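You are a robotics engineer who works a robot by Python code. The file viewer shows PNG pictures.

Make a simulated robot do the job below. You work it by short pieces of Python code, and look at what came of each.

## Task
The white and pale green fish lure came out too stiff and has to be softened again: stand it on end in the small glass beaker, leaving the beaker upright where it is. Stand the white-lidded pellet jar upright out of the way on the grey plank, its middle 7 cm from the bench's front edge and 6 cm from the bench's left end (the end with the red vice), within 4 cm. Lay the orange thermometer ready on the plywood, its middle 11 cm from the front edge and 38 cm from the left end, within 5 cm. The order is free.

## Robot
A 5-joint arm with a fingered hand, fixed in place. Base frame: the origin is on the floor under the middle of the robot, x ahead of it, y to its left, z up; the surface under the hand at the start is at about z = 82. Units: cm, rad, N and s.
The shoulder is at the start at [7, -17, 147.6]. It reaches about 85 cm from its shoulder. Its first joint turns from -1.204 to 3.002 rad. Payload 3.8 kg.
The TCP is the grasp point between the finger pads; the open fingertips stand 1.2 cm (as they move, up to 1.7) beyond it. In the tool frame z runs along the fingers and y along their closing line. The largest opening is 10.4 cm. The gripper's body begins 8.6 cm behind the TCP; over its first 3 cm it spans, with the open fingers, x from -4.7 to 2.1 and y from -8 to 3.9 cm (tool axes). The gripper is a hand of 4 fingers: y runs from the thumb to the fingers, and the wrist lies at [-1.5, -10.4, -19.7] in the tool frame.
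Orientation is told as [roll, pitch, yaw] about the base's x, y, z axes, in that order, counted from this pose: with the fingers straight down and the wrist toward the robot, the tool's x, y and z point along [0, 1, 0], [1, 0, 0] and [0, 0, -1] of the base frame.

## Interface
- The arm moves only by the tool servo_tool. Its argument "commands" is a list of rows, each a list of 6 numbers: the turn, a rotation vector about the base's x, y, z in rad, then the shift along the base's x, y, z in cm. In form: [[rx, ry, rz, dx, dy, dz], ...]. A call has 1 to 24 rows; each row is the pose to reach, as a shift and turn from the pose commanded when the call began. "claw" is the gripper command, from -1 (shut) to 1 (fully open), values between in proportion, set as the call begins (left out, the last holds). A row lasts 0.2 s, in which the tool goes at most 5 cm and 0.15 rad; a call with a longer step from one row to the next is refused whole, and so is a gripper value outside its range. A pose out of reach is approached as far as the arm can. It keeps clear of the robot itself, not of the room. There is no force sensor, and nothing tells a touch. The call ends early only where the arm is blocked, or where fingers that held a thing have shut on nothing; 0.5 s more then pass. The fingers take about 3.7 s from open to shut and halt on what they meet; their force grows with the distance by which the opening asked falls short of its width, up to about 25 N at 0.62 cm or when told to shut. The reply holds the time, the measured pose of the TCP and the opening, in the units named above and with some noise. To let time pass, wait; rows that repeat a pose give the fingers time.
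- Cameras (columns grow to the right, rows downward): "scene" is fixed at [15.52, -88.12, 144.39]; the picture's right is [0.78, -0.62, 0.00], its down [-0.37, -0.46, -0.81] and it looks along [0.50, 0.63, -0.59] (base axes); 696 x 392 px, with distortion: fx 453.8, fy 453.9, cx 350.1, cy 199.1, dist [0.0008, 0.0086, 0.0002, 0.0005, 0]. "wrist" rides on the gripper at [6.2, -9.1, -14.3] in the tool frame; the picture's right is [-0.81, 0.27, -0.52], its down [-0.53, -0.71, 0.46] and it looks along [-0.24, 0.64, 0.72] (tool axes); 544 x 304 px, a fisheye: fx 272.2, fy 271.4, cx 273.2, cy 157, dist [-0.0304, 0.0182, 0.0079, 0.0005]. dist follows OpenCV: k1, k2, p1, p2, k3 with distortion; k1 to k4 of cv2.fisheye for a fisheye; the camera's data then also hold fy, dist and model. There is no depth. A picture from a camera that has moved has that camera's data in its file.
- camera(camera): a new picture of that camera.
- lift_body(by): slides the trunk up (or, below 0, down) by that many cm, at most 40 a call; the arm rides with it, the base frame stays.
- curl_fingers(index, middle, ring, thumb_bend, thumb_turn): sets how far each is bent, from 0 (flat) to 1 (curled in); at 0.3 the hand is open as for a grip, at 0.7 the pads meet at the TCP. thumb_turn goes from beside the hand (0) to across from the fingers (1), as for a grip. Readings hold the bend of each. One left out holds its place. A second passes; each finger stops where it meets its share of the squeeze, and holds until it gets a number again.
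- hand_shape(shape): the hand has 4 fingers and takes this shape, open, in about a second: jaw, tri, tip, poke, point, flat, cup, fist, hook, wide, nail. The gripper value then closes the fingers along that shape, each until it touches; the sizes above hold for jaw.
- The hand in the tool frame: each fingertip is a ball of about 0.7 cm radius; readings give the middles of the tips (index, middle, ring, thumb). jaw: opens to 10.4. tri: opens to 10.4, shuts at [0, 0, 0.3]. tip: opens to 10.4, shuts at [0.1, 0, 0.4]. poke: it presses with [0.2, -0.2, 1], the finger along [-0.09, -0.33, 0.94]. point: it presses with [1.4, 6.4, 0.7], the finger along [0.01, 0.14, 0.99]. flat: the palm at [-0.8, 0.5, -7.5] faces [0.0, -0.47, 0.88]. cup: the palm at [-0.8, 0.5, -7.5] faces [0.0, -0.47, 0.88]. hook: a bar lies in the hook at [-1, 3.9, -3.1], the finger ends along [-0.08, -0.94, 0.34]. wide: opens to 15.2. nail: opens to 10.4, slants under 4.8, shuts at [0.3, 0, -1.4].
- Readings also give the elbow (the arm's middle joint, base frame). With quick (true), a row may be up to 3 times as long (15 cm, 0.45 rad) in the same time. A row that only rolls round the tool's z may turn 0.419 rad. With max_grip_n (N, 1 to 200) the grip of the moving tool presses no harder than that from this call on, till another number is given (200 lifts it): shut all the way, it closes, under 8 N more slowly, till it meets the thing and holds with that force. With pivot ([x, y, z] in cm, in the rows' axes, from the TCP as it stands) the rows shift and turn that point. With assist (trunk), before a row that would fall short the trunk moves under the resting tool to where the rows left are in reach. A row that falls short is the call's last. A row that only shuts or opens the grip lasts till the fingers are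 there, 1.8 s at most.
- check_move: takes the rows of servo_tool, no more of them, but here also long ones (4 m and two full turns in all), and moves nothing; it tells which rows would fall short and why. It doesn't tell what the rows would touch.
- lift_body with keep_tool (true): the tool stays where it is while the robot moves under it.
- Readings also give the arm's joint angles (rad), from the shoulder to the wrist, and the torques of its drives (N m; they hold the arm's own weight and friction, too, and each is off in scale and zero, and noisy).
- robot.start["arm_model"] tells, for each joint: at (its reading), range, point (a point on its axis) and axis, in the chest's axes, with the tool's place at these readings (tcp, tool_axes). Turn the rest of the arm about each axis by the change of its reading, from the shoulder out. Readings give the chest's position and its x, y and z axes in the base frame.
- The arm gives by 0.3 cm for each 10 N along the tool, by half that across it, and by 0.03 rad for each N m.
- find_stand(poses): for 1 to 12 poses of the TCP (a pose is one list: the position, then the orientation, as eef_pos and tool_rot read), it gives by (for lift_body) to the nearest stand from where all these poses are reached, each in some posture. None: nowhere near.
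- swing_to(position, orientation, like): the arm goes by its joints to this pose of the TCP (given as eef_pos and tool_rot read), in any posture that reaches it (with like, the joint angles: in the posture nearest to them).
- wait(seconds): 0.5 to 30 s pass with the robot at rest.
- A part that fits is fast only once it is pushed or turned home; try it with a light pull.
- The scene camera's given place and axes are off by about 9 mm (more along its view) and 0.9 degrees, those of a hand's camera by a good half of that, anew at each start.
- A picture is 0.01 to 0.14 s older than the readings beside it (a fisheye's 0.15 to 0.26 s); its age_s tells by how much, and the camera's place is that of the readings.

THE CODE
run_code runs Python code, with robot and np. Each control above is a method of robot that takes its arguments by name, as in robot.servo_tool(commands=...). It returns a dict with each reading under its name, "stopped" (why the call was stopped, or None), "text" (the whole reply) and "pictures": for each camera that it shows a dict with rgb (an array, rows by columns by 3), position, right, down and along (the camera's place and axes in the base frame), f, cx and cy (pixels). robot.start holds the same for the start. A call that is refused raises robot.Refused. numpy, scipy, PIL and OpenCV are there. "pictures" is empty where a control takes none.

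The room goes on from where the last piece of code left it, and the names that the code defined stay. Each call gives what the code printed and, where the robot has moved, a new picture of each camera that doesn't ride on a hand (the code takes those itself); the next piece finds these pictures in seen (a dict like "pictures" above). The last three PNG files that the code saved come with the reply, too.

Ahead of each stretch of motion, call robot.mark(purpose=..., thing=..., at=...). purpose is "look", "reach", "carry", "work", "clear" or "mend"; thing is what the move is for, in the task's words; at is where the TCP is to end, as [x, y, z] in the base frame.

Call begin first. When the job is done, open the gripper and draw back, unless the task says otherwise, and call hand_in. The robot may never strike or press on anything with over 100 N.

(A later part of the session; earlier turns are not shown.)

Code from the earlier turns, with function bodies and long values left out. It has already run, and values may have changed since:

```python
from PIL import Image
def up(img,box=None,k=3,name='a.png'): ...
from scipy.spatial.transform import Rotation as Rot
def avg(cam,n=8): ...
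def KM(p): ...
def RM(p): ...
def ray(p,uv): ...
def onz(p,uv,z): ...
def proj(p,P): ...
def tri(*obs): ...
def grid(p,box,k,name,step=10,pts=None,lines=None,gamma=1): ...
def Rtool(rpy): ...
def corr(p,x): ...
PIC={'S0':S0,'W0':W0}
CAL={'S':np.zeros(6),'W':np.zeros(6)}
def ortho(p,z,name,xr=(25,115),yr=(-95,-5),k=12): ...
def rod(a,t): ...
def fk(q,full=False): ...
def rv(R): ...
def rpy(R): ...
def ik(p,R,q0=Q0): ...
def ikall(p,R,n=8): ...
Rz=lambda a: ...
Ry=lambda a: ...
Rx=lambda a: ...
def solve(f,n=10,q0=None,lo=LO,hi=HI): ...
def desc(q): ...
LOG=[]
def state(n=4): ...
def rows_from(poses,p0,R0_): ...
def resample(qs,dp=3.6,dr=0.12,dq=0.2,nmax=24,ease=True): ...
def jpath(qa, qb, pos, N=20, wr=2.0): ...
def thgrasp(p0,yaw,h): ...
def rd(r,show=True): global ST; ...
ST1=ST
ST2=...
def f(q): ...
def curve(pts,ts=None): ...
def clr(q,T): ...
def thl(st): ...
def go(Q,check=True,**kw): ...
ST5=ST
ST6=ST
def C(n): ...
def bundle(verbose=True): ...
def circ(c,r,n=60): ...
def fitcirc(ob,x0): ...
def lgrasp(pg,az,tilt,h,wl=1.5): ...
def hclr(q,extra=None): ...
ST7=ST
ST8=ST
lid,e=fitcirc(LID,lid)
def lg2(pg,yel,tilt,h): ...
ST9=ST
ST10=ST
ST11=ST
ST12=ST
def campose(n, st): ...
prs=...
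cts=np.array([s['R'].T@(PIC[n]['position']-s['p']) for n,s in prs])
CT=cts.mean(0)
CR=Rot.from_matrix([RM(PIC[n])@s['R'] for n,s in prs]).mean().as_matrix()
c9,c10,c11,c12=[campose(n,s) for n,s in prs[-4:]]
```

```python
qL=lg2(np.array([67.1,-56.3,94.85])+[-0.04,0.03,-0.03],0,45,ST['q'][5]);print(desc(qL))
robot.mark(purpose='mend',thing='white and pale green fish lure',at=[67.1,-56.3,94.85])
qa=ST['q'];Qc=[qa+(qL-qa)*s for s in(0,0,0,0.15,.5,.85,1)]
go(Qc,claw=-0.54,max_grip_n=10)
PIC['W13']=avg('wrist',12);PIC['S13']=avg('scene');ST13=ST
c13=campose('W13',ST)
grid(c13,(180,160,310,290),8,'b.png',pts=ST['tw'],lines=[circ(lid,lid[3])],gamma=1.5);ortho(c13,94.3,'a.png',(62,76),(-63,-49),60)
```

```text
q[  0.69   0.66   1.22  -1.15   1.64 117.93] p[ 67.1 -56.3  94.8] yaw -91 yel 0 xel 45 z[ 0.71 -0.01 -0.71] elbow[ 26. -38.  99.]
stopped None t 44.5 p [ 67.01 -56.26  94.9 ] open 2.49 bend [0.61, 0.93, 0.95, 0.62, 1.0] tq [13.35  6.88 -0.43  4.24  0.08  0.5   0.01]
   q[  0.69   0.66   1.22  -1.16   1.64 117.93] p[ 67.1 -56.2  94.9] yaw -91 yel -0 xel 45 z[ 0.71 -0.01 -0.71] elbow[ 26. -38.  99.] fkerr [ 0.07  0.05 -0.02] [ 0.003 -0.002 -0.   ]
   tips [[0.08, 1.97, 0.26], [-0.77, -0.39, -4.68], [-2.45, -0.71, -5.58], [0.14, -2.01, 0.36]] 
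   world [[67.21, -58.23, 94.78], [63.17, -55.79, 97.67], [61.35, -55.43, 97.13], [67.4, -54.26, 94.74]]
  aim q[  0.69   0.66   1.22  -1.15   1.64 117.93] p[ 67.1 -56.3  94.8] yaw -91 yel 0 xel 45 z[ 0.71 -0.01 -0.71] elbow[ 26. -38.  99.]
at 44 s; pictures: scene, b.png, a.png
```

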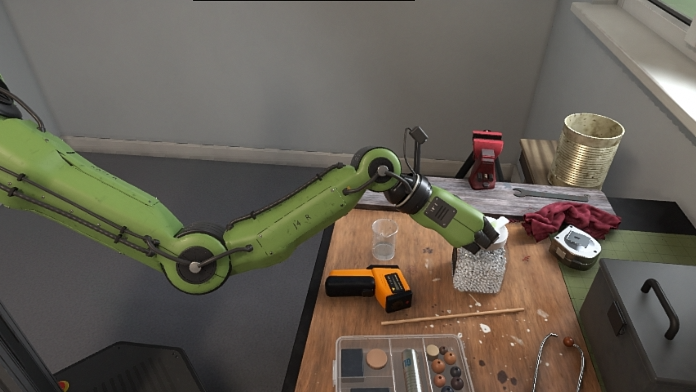

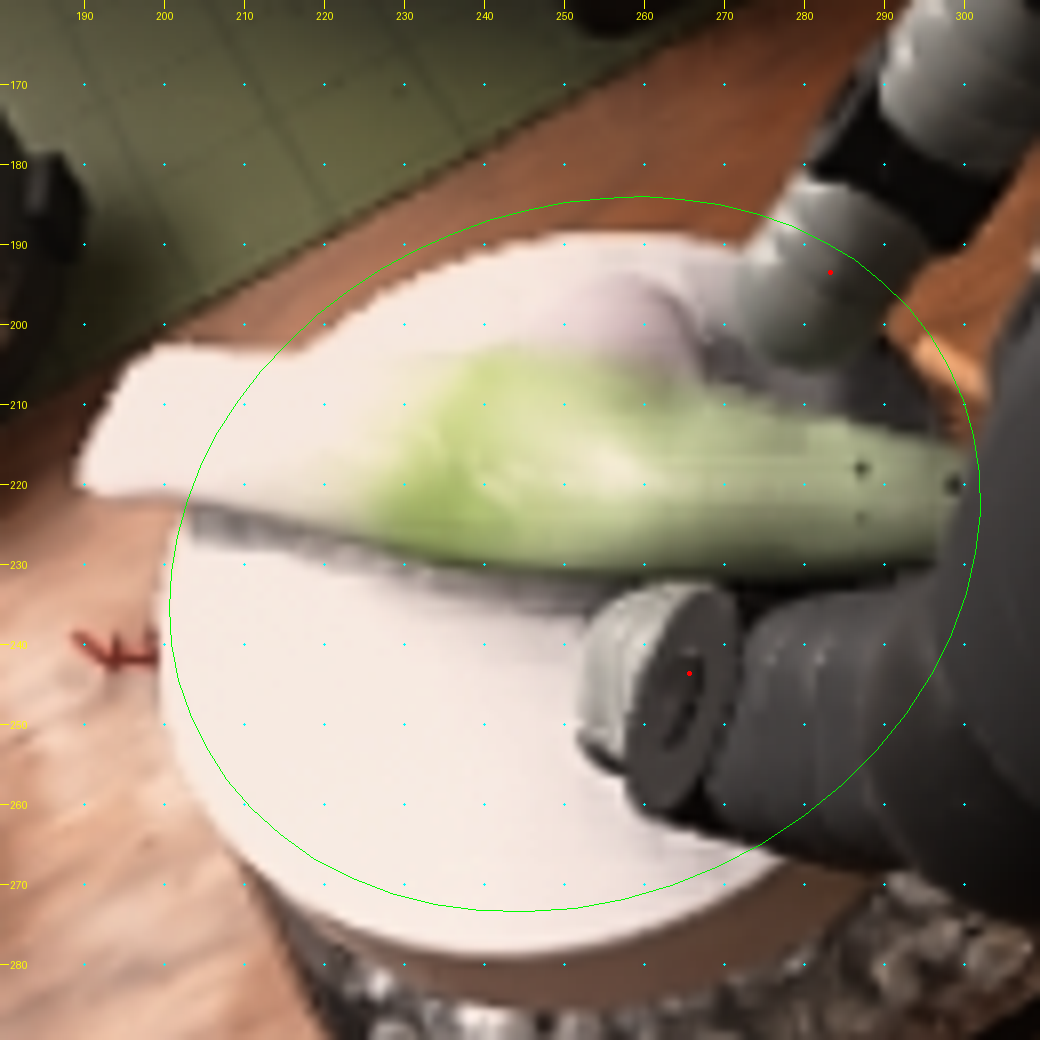

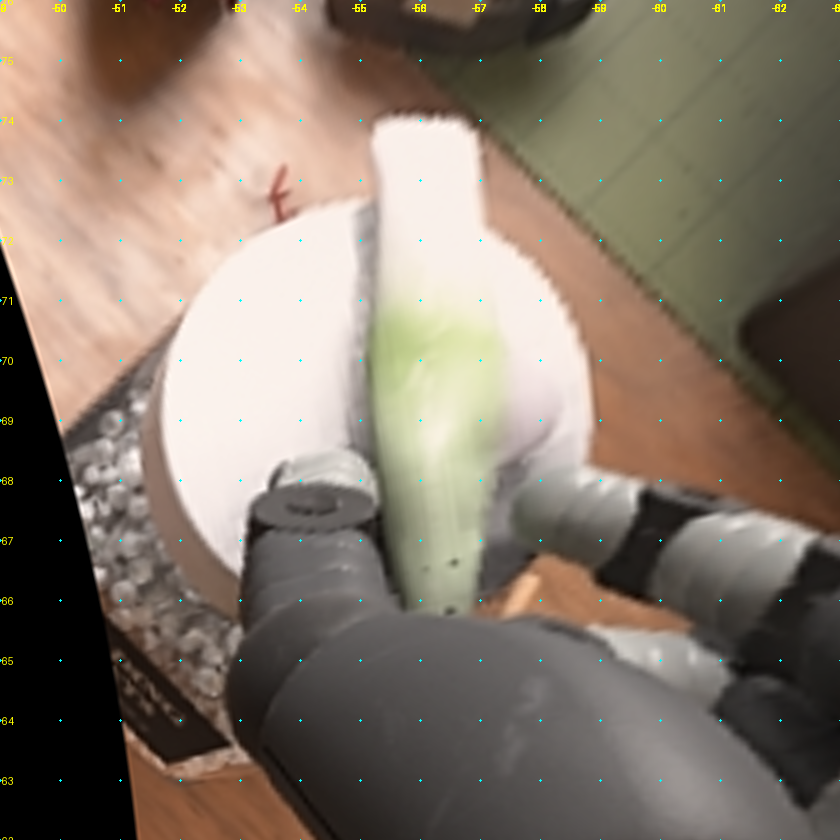

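```python
rd(robot.servo_tool(commands=[[0,0,0,0,0,-0.1]]*7,claw=-1,max_grip_n=5))
PIC['W14']=avg('wrist',12);PIC['S14']=avg('scene');ST14=ST
c14=campose('W14',ST)
grid(c14,(180,160,310,290),8,'b.png',pts=ST['tw'],lines=[circ(lid,lid[3])],gamma=1.5);ortho(c14,94.3,'a.png',(62,76),(-63,-49),60)
```

```text
stopped None t 46.2 p [ 67.06 -56.25  94.92] open 0.7 bend [0.66, 0.98, 1.0, 0.68, 1.0] tq [11.1   7.32 -0.58  3.61  0.05  0.06 -0.05]
   q[  0.69   0.66   1.22  -1.15   1.64 117.93] p[ 67.1 -56.2  94.8] yaw -91 yel -0 xel 45 z[ 0.71 -0.01 -0.71] elbow[ 26. -38.  99.] fkerr [ 0.03  0.05 -0.11] [0.003 0.002 0.001]
   tips [[0.04, 1.01, 0.4], [-0.77, -0.38, -5.57], [-2.49, -0.71, -6.28], [0.11, -1.25, 0.29]] 
   world [[67.35, -57.27, 94.67], [62.58, -55.77, 98.3], [60.87, -55.4, 97.58], [67.37, -55.01, 94.79]]
at 46 s; pictures: scene, b.png, a.png
```

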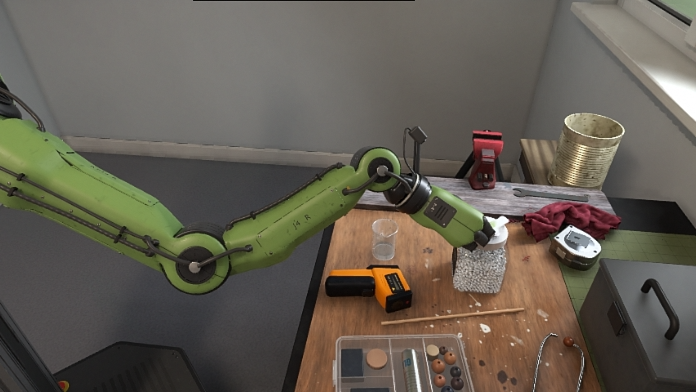

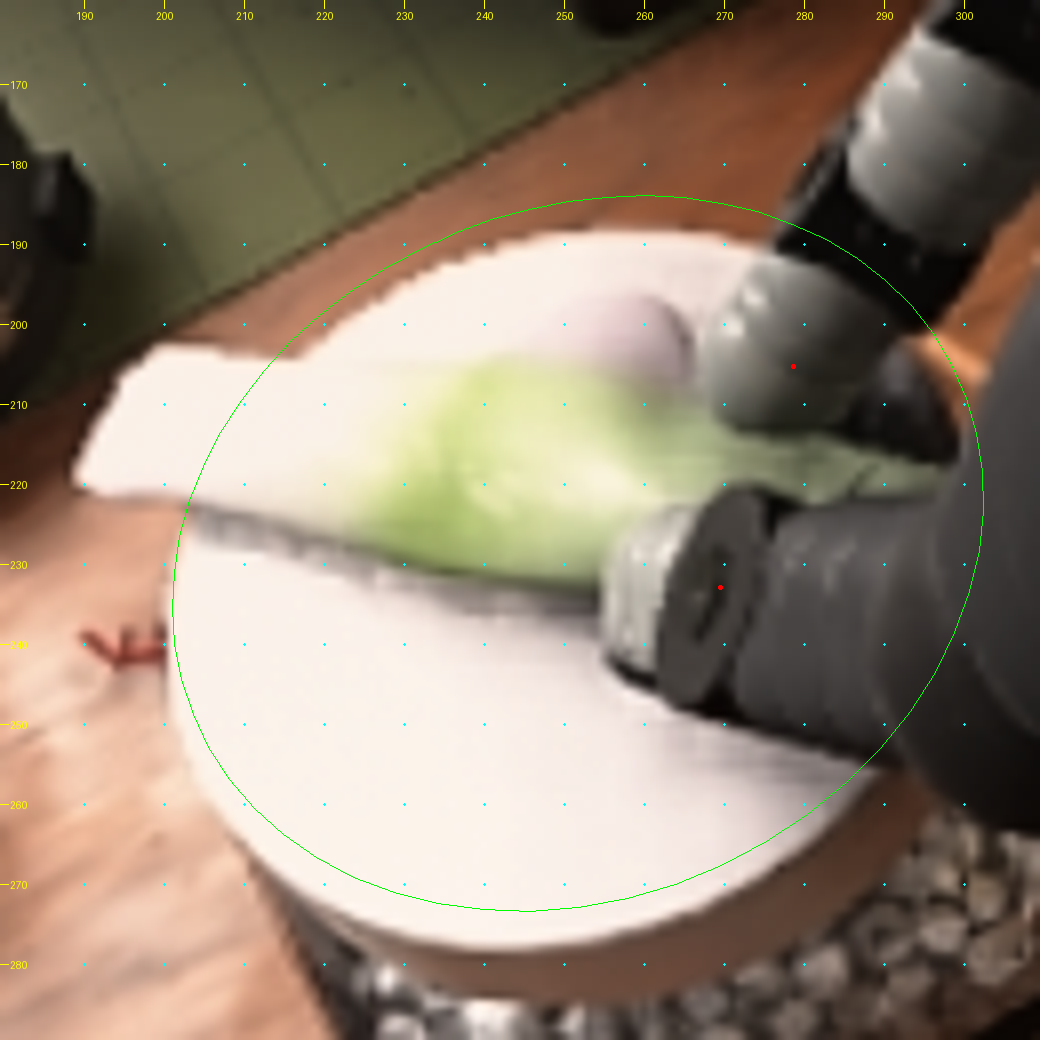

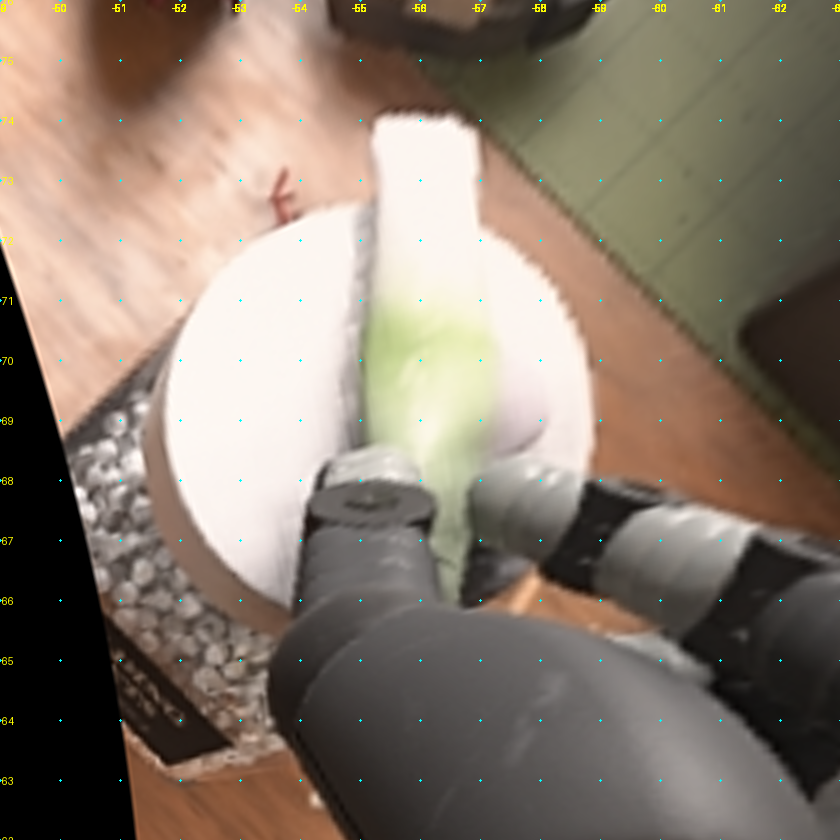

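```python
robot.mark(purpose='carry',thing='white and pale green fish lure',at=[59.8,-40.4,90.3])
rd(robot.lift_body(by=2.5))
PIC['W15']=avg('wrist',12);PIC['S15']=avg('scene');ST15=ST
c15=campose('W15',ST)
grid(c15,(180,160,310,290),8,'b.png',pts=ST['tw'],gamma=1.5);grid(C('S15'),(440,180,540,280),9,'a.png',pts=ST['tw'],gamma=1.5)
```

```text
stopped the held thing left the tool; the commanded pose is now the measured one t 47.5 p [ 67.03 -56.23  97.3 ] open 0.0 bend [0.69, 0.95, 0.97, 0.7, 1.0] tq [13.13  8.49 -0.64  5.2  -0.01  0.69  0.13]
   q[  0.68   0.66   1.22  -1.15   1.64 120.53] p[ 67.  -56.2  97.1] yaw -91 yel -0 xel 45 z[ 0.7  -0.01 -0.71] elbow[ 26. -38. 102.] fkerr [-0.03 -0.01 -0.18] [-0.001  0.001  0.001]
   tips [[0.21, 0.36, 0.41], [-0.93, -0.28, -4.98], [-2.47, -0.72, -5.74], [-0.02, -0.61, 0.31]] 
   world [[67.46, -56.6, 97.16], [62.86, -55.87, 100.17], [61.25, -55.39, 99.63], [67.25, -55.62, 97.07]]
at 51 s; pictures: scene, b.png, a.png
```

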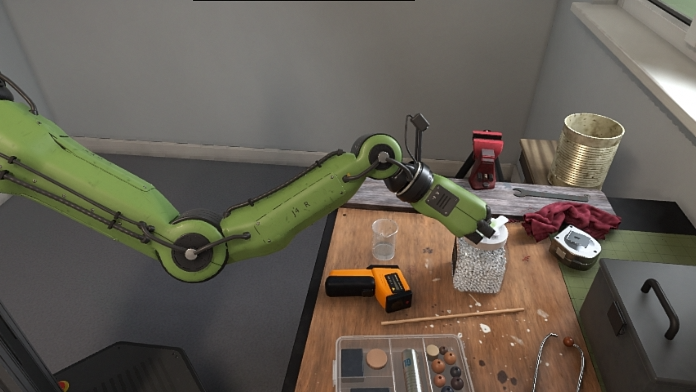

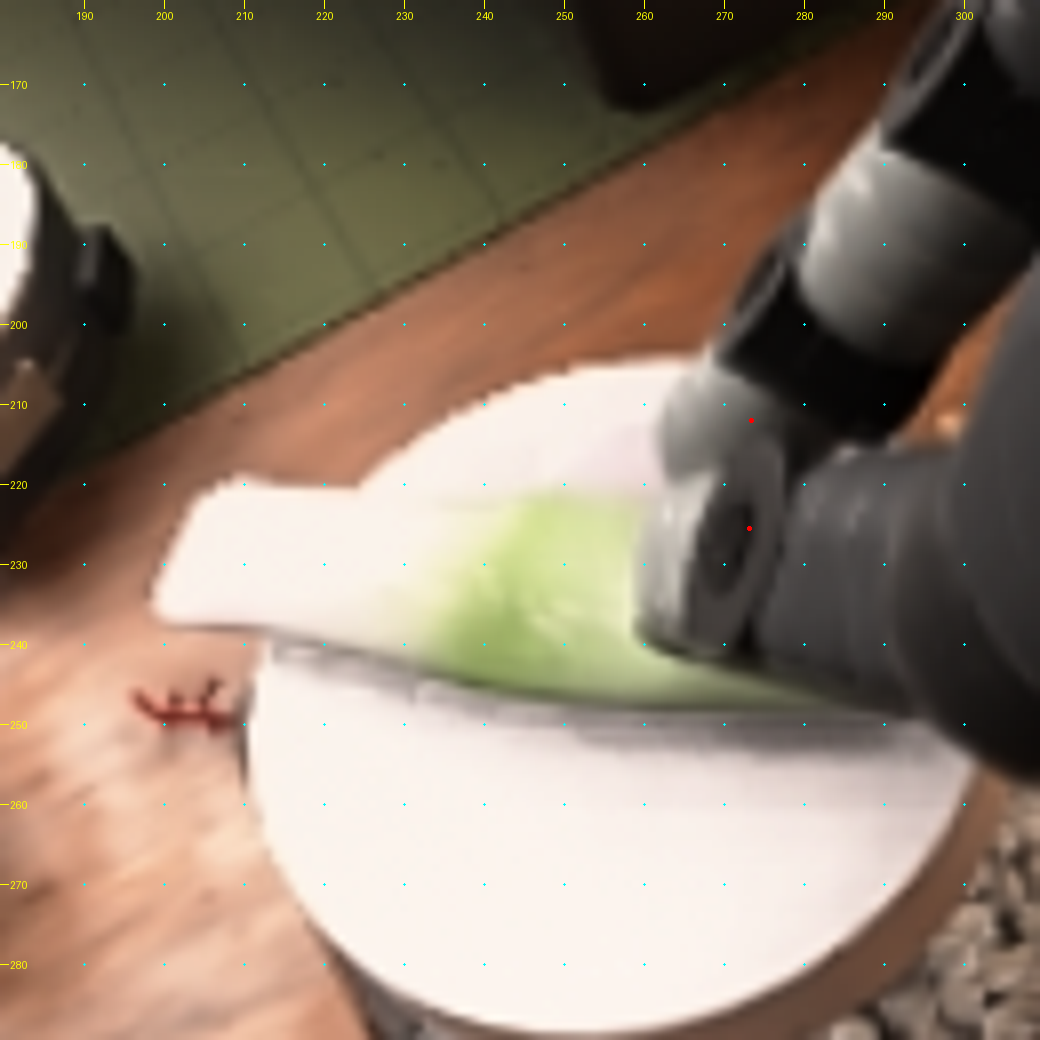

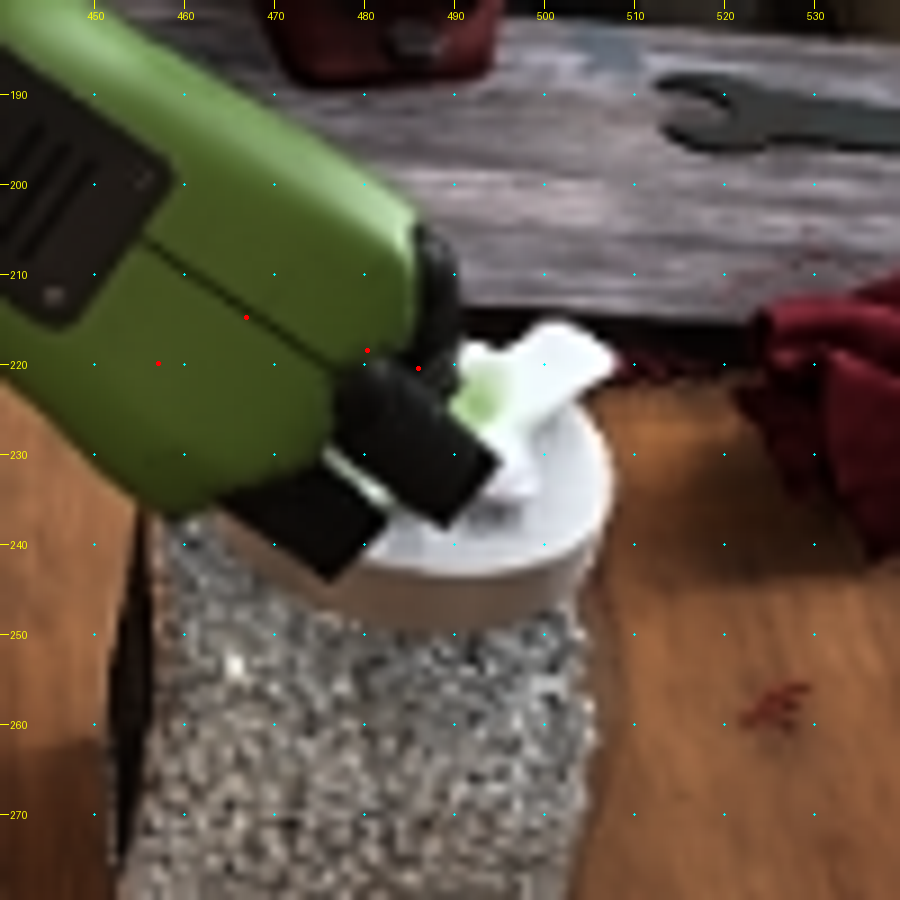

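```python
ortho(c15,94.3,'a.png',(62,76),(-63,-49),60);ortho(C('S15'),94.3,'b.png',(62,76),(-63,-49),60)
ims=[Image.fromarray(PIC[n]['rgb']).crop((470,205,520,255)).resize((450,450),Image.BICUBIC) for n in('S10','S11','S12','S13','S14','S15')]
M=Image.new('RGB',(1350,900))
for i,im in enumerate(ims): M.paste(im,(450*(i%3),450*(i//3)))
M.save('c.png')
print(np.mean([fk(s['q'])[0]-s['p'] for s in LOG[-9:]],0))
```

```text
[-0.011  0.034 -0.061]
at 51 s; pictures: a.png, b.png, c.png
```

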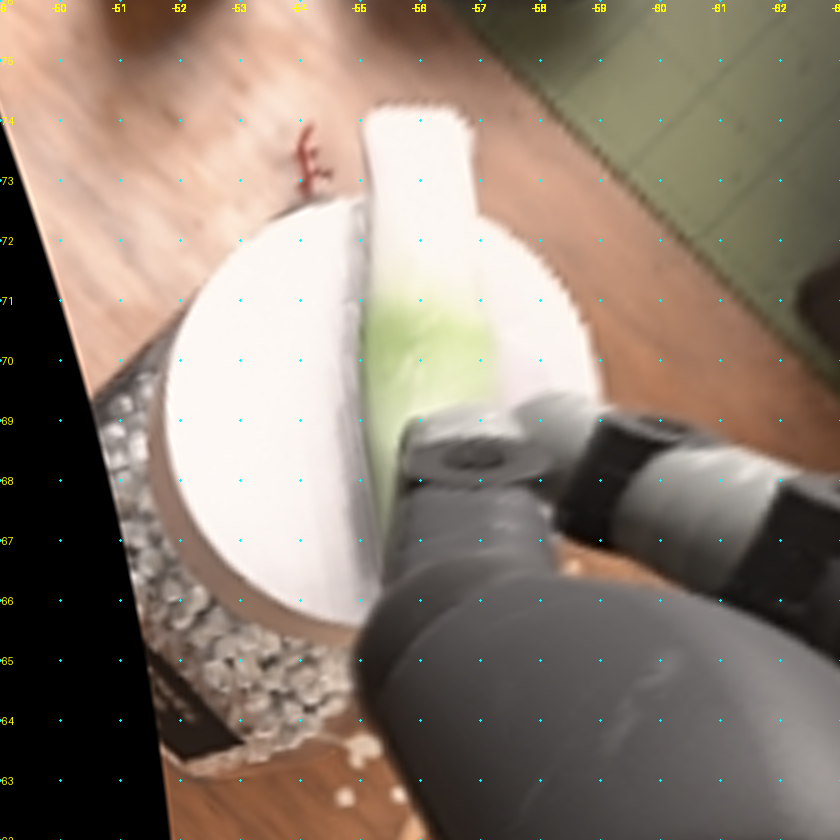

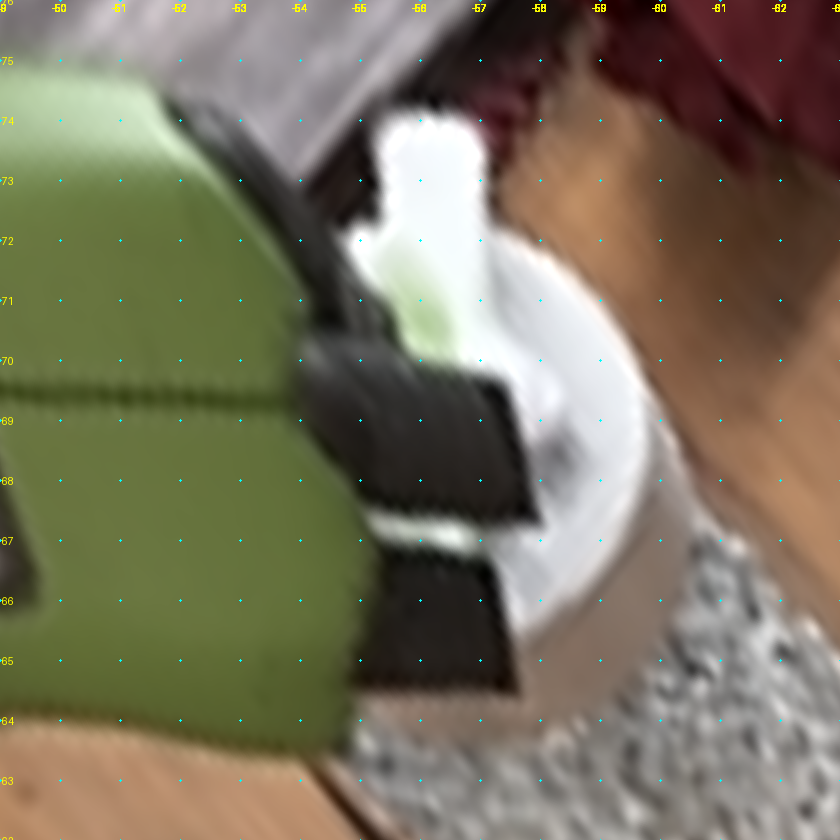

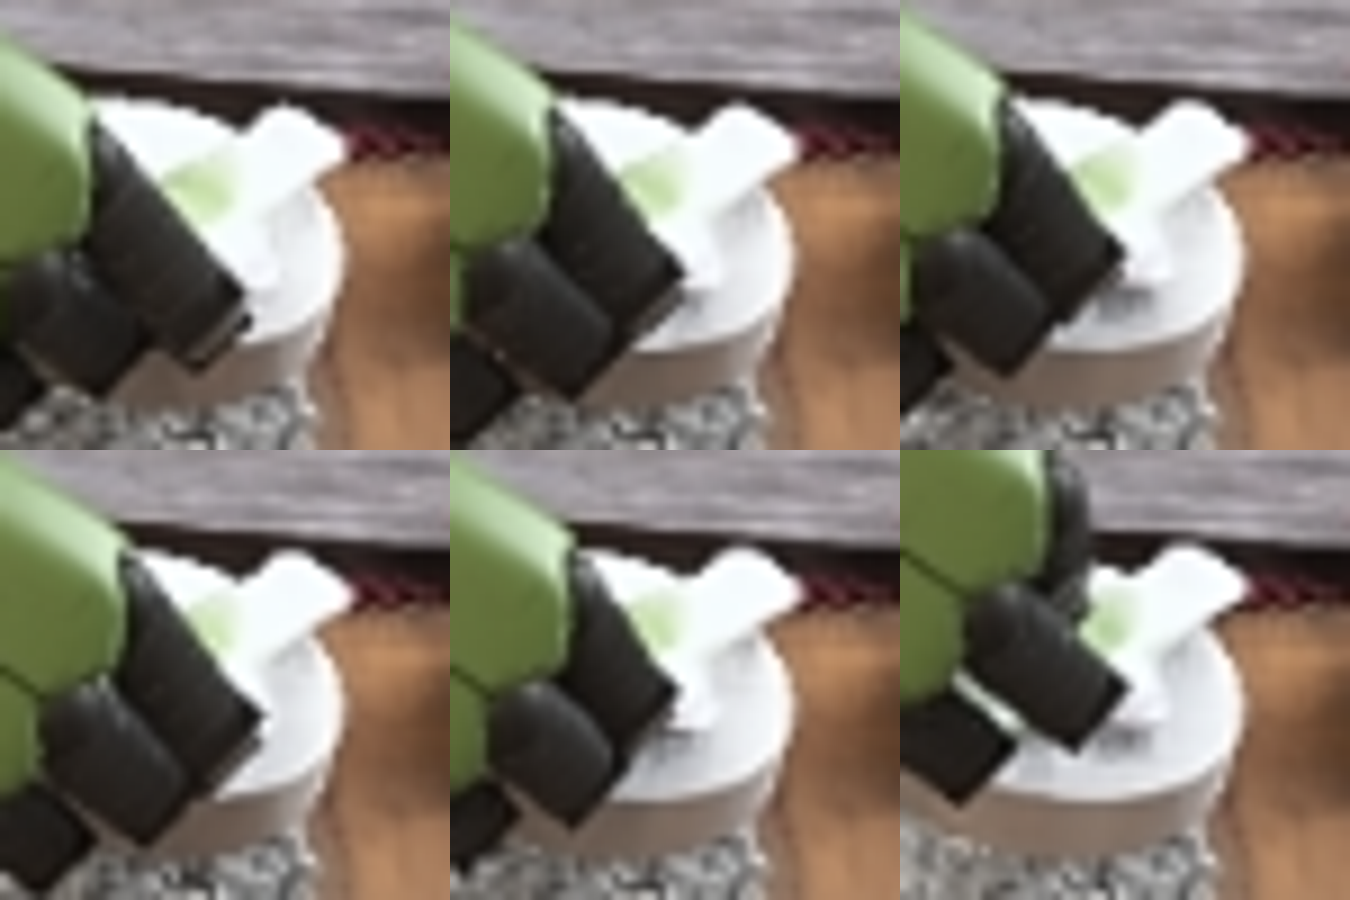

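```python
off=np.array([-0.01,0.03,-0.06])
robot.mark(purpose='mend',thing='white and pale green fish lure',at=[64.95,-56.1,94.9])
qL=lg2(np.array([67.28,-56.1,94.9])+off,0,45,ST['q'][5]);print(desc(qL))
qa=ST['q'];Qc=[qa+(qL-qa)*s for s in(0.02,0.08,0.18,.3,.45,.6,.75,.88,.96,1)]
go(Qc,claw=-0.54,max_grip_n=10)
PIC['W16']=avg('wrist',12);ST16=ST
c16=campose('W16',ST)
grid(c16,(180,160,310,290),8,'b.png',pts=ST['tw'],gamma=1.5);ortho(c16,94.25,'a.png',(62,76),(-63,-49),60)
```

```text
q[  0.66   0.65   1.18  -1.08   1.65 120.53] p[ 67.3 -56.1  94.8] yaw -90 yel -0 xel 45 z[ 0.71  0.   -0.71] elbow[ 26. -37. 101.]
stopped None t 53.9 p [ 67.44 -55.99  95.03] open 2.43 bend [0.59, 0.93, 0.95, 0.6, 1.0] tq [13.1   8.02 -0.82  4.9   0.08  0.51  0.11]
   q[  0.66   0.65   1.18  -1.09   1.64 120.54] p[ 67.3 -56.2  95.1] yaw -90 yel -0 xel 45 z[ 0.71 -0.   -0.71] elbow[ 26. -37. 101.] fkerr [-0.13 -0.17  0.06] [-0.001  0.     0.001]
   tips [[0.06, 2.06, 0.42], [-0.86, -0.35, -4.7], [-2.52, -0.72, -5.64], [0.02, -1.97, 0.26]] 
   world [[67.77, -58.05, 94.77], [63.52, -55.64, 97.76], [61.68, -55.26, 97.25], [67.64, -54.02, 94.87]]
  aim q[  0.66   0.65   1.18  -1.08   1.65 120.53] p[ 67.3 -56.1  94.8] yaw -90 yel -0 xel 45 z[ 0.71  0.   -0.71] elbow[ 26. -37. 101.]
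at 54 s; pictures: scene, b.png, a.png
```

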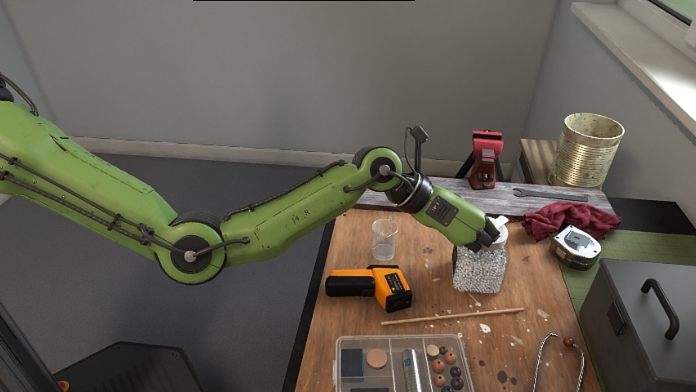

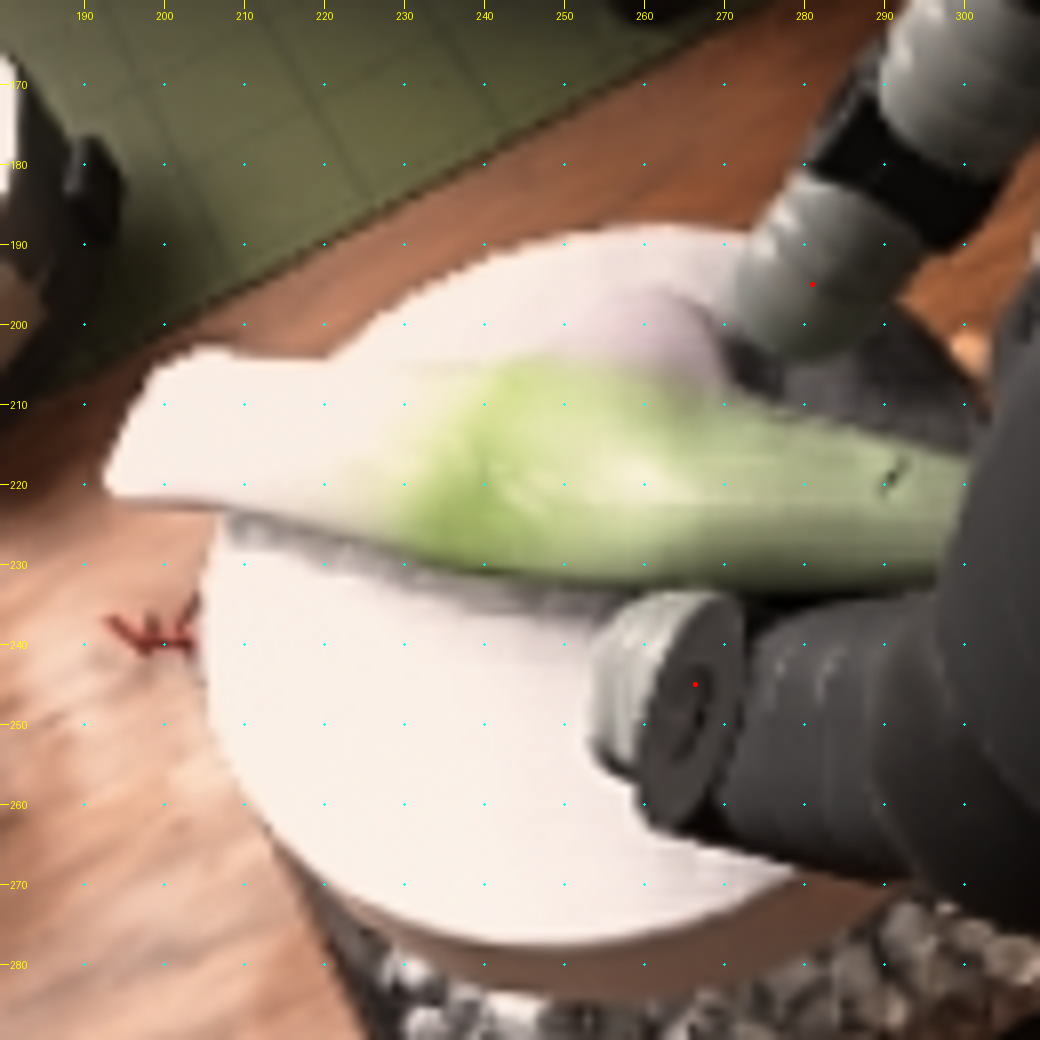

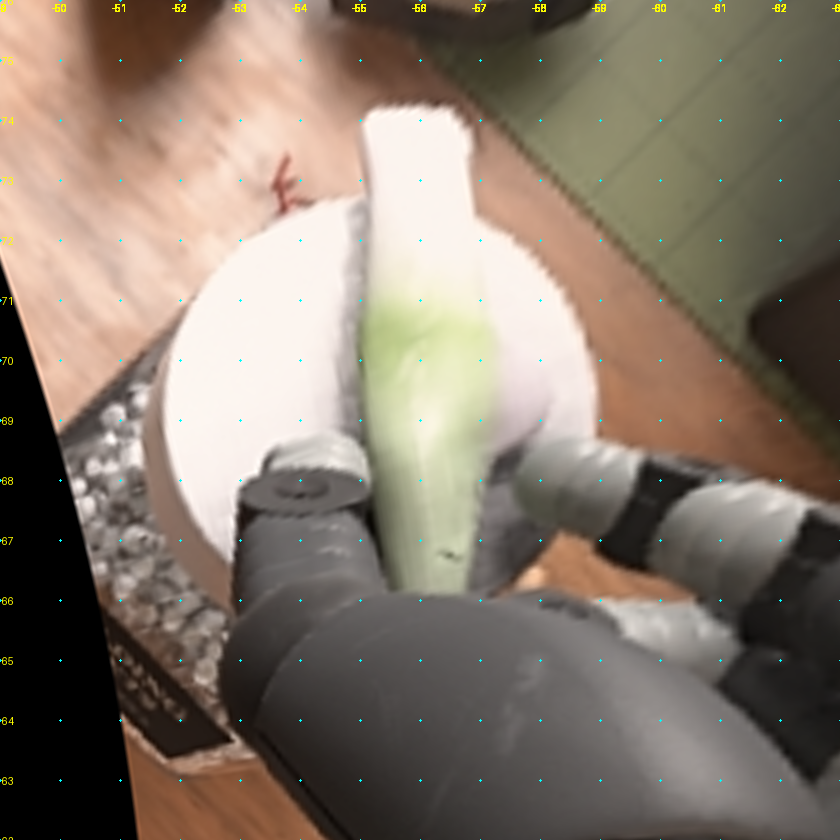

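```python
rd(robot.servo_tool(commands=[[0,0,0,-0.05,0,-0.17]]*6,claw=-1,max_grip_n=2))
PIC['W17']=avg('wrist',12);ST17=ST
c17=campose('W17',ST)
grid(c17,(180,160,310,290),8,'b.png',pts=ST['tw'],gamma=1.5);ortho(c17,94.25,'a.png',(62,76),(-63,-49),60)
```

```text
stopped None t 55.2 p [ 67.33 -56.09  94.99] open 0.89 bend [0.66, 0.95, 0.97, 0.66, 1.0] tq [11.9   6.83 -0.74  3.68  0.    0.21  0.01]
   q[  0.66   0.65   1.18  -1.08   1.65 120.53] p[ 67.3 -56.1  95. ] yaw -90 yel -0 xel 45 z[ 0.71  0.   -0.71] elbow[ 26. -37. 101.] fkerr [-0.04  0.02  0.03] [ 0.002  0.001 -0.   ]
   tips [[0.06, 1.07, 0.47], [-0.86, -0.32, -5.0], [-2.55, -0.63, -5.81], [0.07, -1.35, 0.3]] 
   world [[67.7, -57.16, 94.7], [63.18, -55.77, 97.91], [61.42, -55.45, 97.29], [67.59, -54.74, 94.83]]
at 55 s; pictures: scene, b.png, a.png
```

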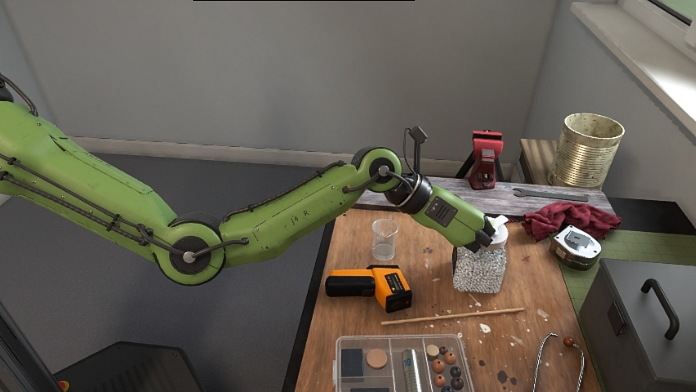

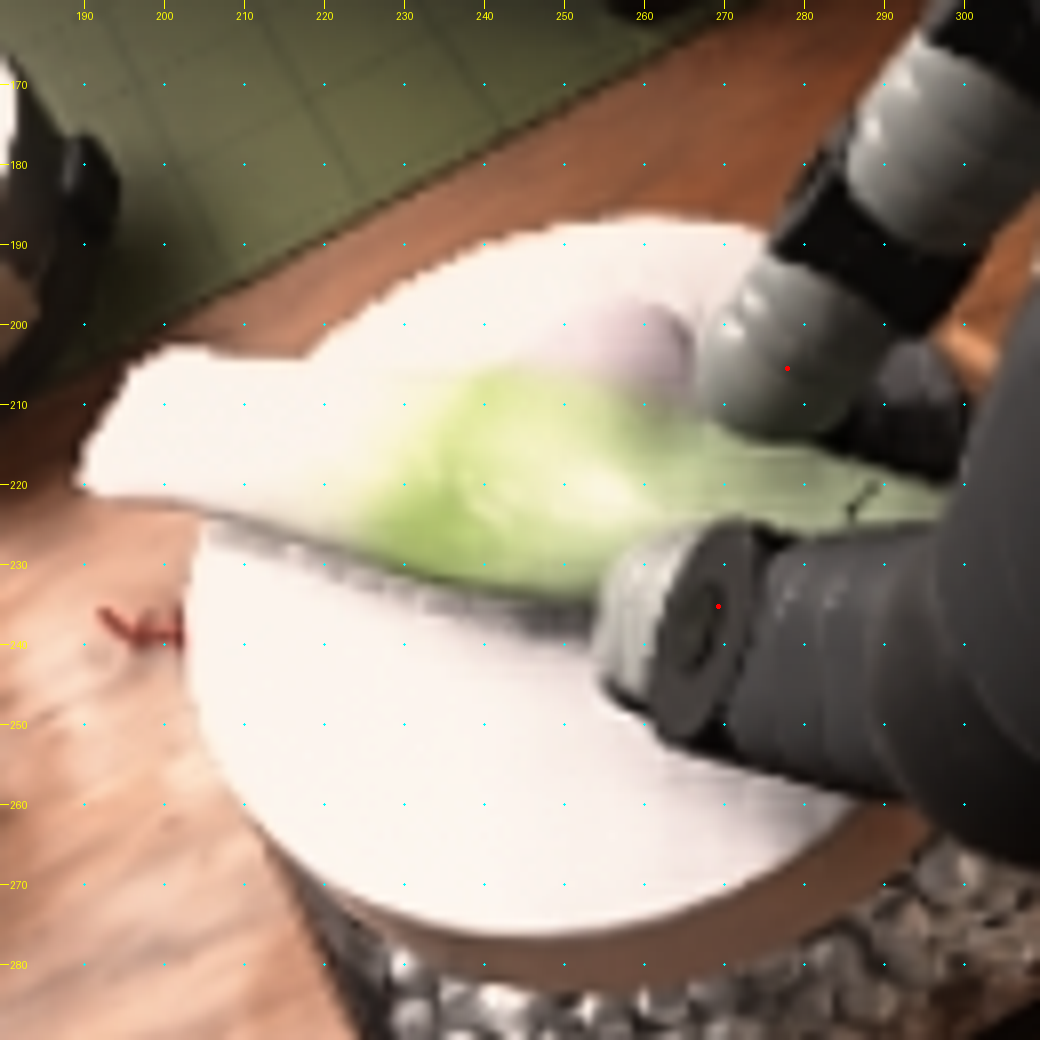

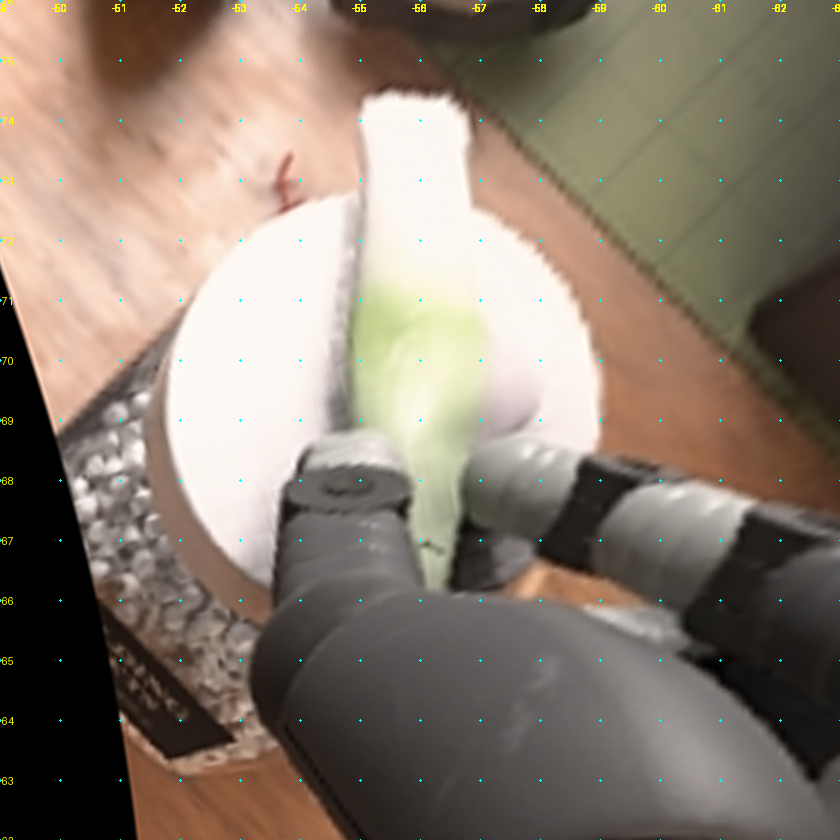

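```python
def slide(d,n,yel=0,**kw):
    p0=fk(ST['q'])[0]; R=fk(ST['q'])[1]
    qL=lg2(p0+np.array(d),np.degrees(np.arcsin(R[2,1]))+yel,np.degrees(np.arcsin(R[2,0])),ST['q'][5]); qa=ST['q']
    s=(1-np.cos(np.linspace(0,np.pi,n+1)[1:]))/2
    return go([qa+(qL-qa)*x for x in s],**kw)
def look(k,z=94.25):
    PIC['W%d'%k]=avg('wrist',12);PIC['S%d'%k]=avg('scene');STS[k]=ST
    c=campose('W%d'%k,ST)
    grid(c,(180,160,310,290),7,'b.png',pts=ST['tw'],gamma=1.5);ortho(c,z,'a.png',(62,76),(-63,-49),60);grid(C('S%d'%k),(430,190,540,300),7,'c.png',lines=[circ(lid,lid[3])])
    return c
STS={}
slide([-1.0,0,0],6,max_grip_n=1.5)
c18=look(18)
```

```text
stopped None t 56.6 p [ 66.29 -55.92  94.83] open 1.09 bend [0.66, 0.95, 0.97, 0.65, 1.0] tq [10.13  8.03 -0.77  3.3   0.06 -0.17 -0.04]
   q[  0.62   0.66   1.24  -1.1    1.68 120.54] p[ 66.3 -56.   94.9] yaw -91 yel 0 xel 45 z[ 0.71 -0.01 -0.7 ] elbow[ 25. -38. 100.] fkerr [ 0.   -0.13  0.06] [0.    0.001 0.001]
   tips [[0.06, 1.07, 0.47], [-0.86, -0.32, -5.0], [-2.49, -0.66, -5.93], [0.1, -1.5, 0.31]] 
   world [[66.65, -57.0, 94.55], [62.13, -55.53, 97.73], [60.33, -55.17, 97.22], [66.6, -54.42, 94.68]]
  aim q[  0.62   0.66   1.24  -1.12   1.68 120.53] p[ 66.3 -56.1  95. ] yaw -91 yel -0 xel 45 z[ 0.71 -0.01 -0.71] elbow[ 25. -38. 101.]
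at 57 s; pictures: scene, b.png, a.png, c.png
```

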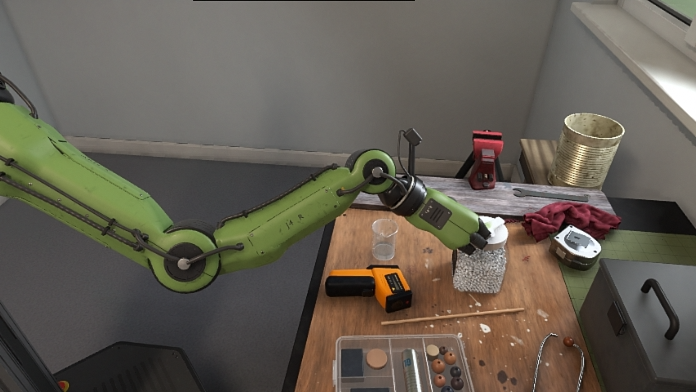

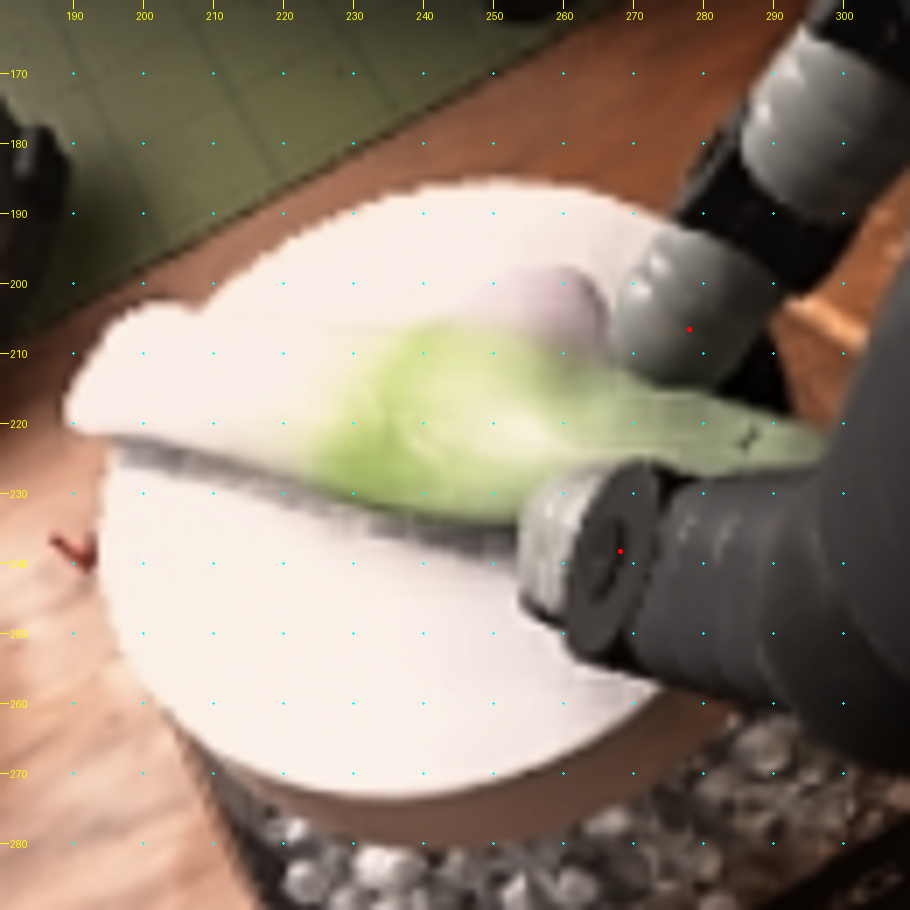

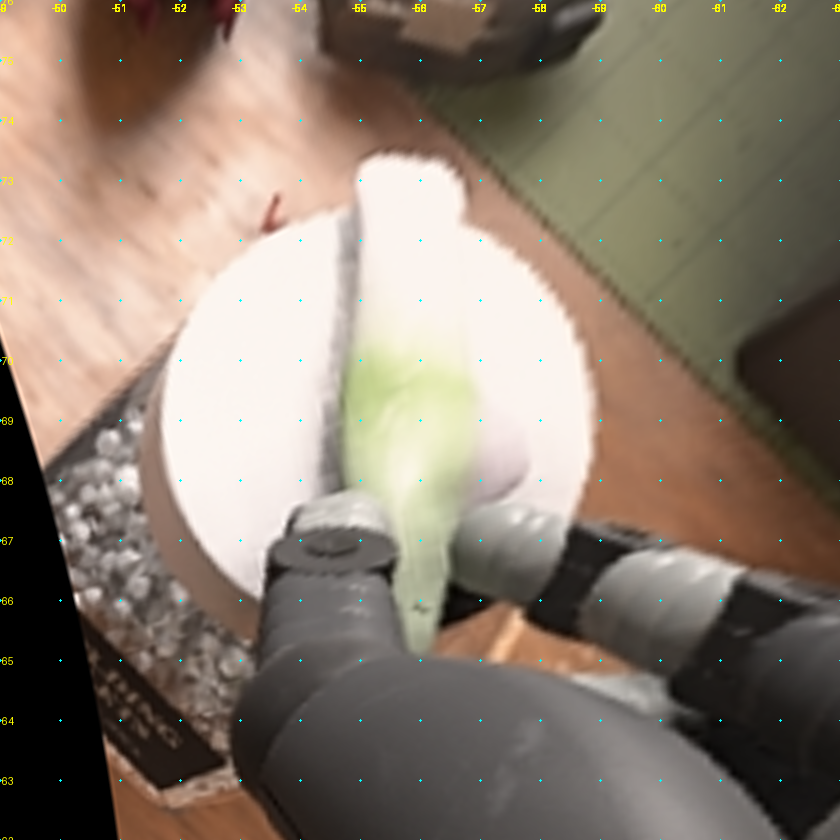

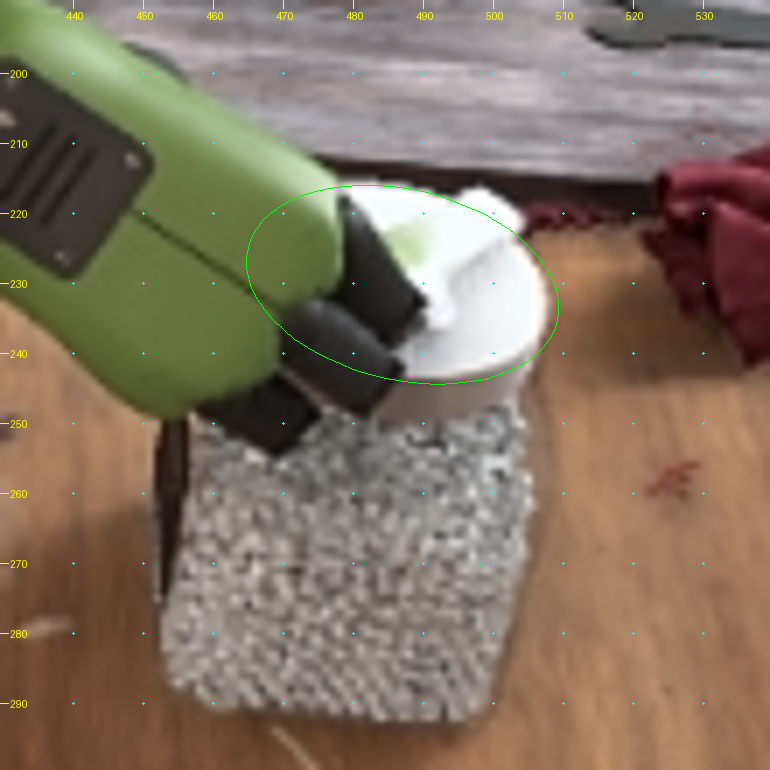

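```python
slide([-1.05,0,0.08],6)
c19=look(19)
```

```text
stopped None t 58.1 p [ 65.3  -55.99  94.96] open 1.1 bend [0.67, 0.95, 0.97, 0.65, 1.0] tq [10.38  8.57 -0.94  3.73  0.02 -0.09 -0.02]
   q[  0.58   0.68   1.29  -1.14   1.72 120.54] p[ 65.3 -56.   95. ] yaw -92 yel 0 xel 45 z[ 0.71 -0.03 -0.7 ] elbow[ 24. -38. 100.] fkerr [-0.02 -0.06  0.08] [-0.001 -0.002  0.002]
   tips [[0.06, 1.07, 0.47], [-0.86, -0.32, -5.0], [-2.49, -0.66, -5.93], [0.1, -1.5, 0.31]] 
   world [[65.64, -57.07, 94.67], [61.16, -55.52, 97.88], [59.37, -55.11, 97.37], [65.64, -54.5, 94.81]]
  aim q[  0.58   0.68   1.29  -1.14   1.72 120.54] p[ 65.2 -56.   95. ] yaw -92 yel 0 xel 45 z[ 0.71 -0.03 -0.7 ] elbow[ 24. -38. 100.]
at 58 s; pictures: scene, b.png, a.png, c.png
```

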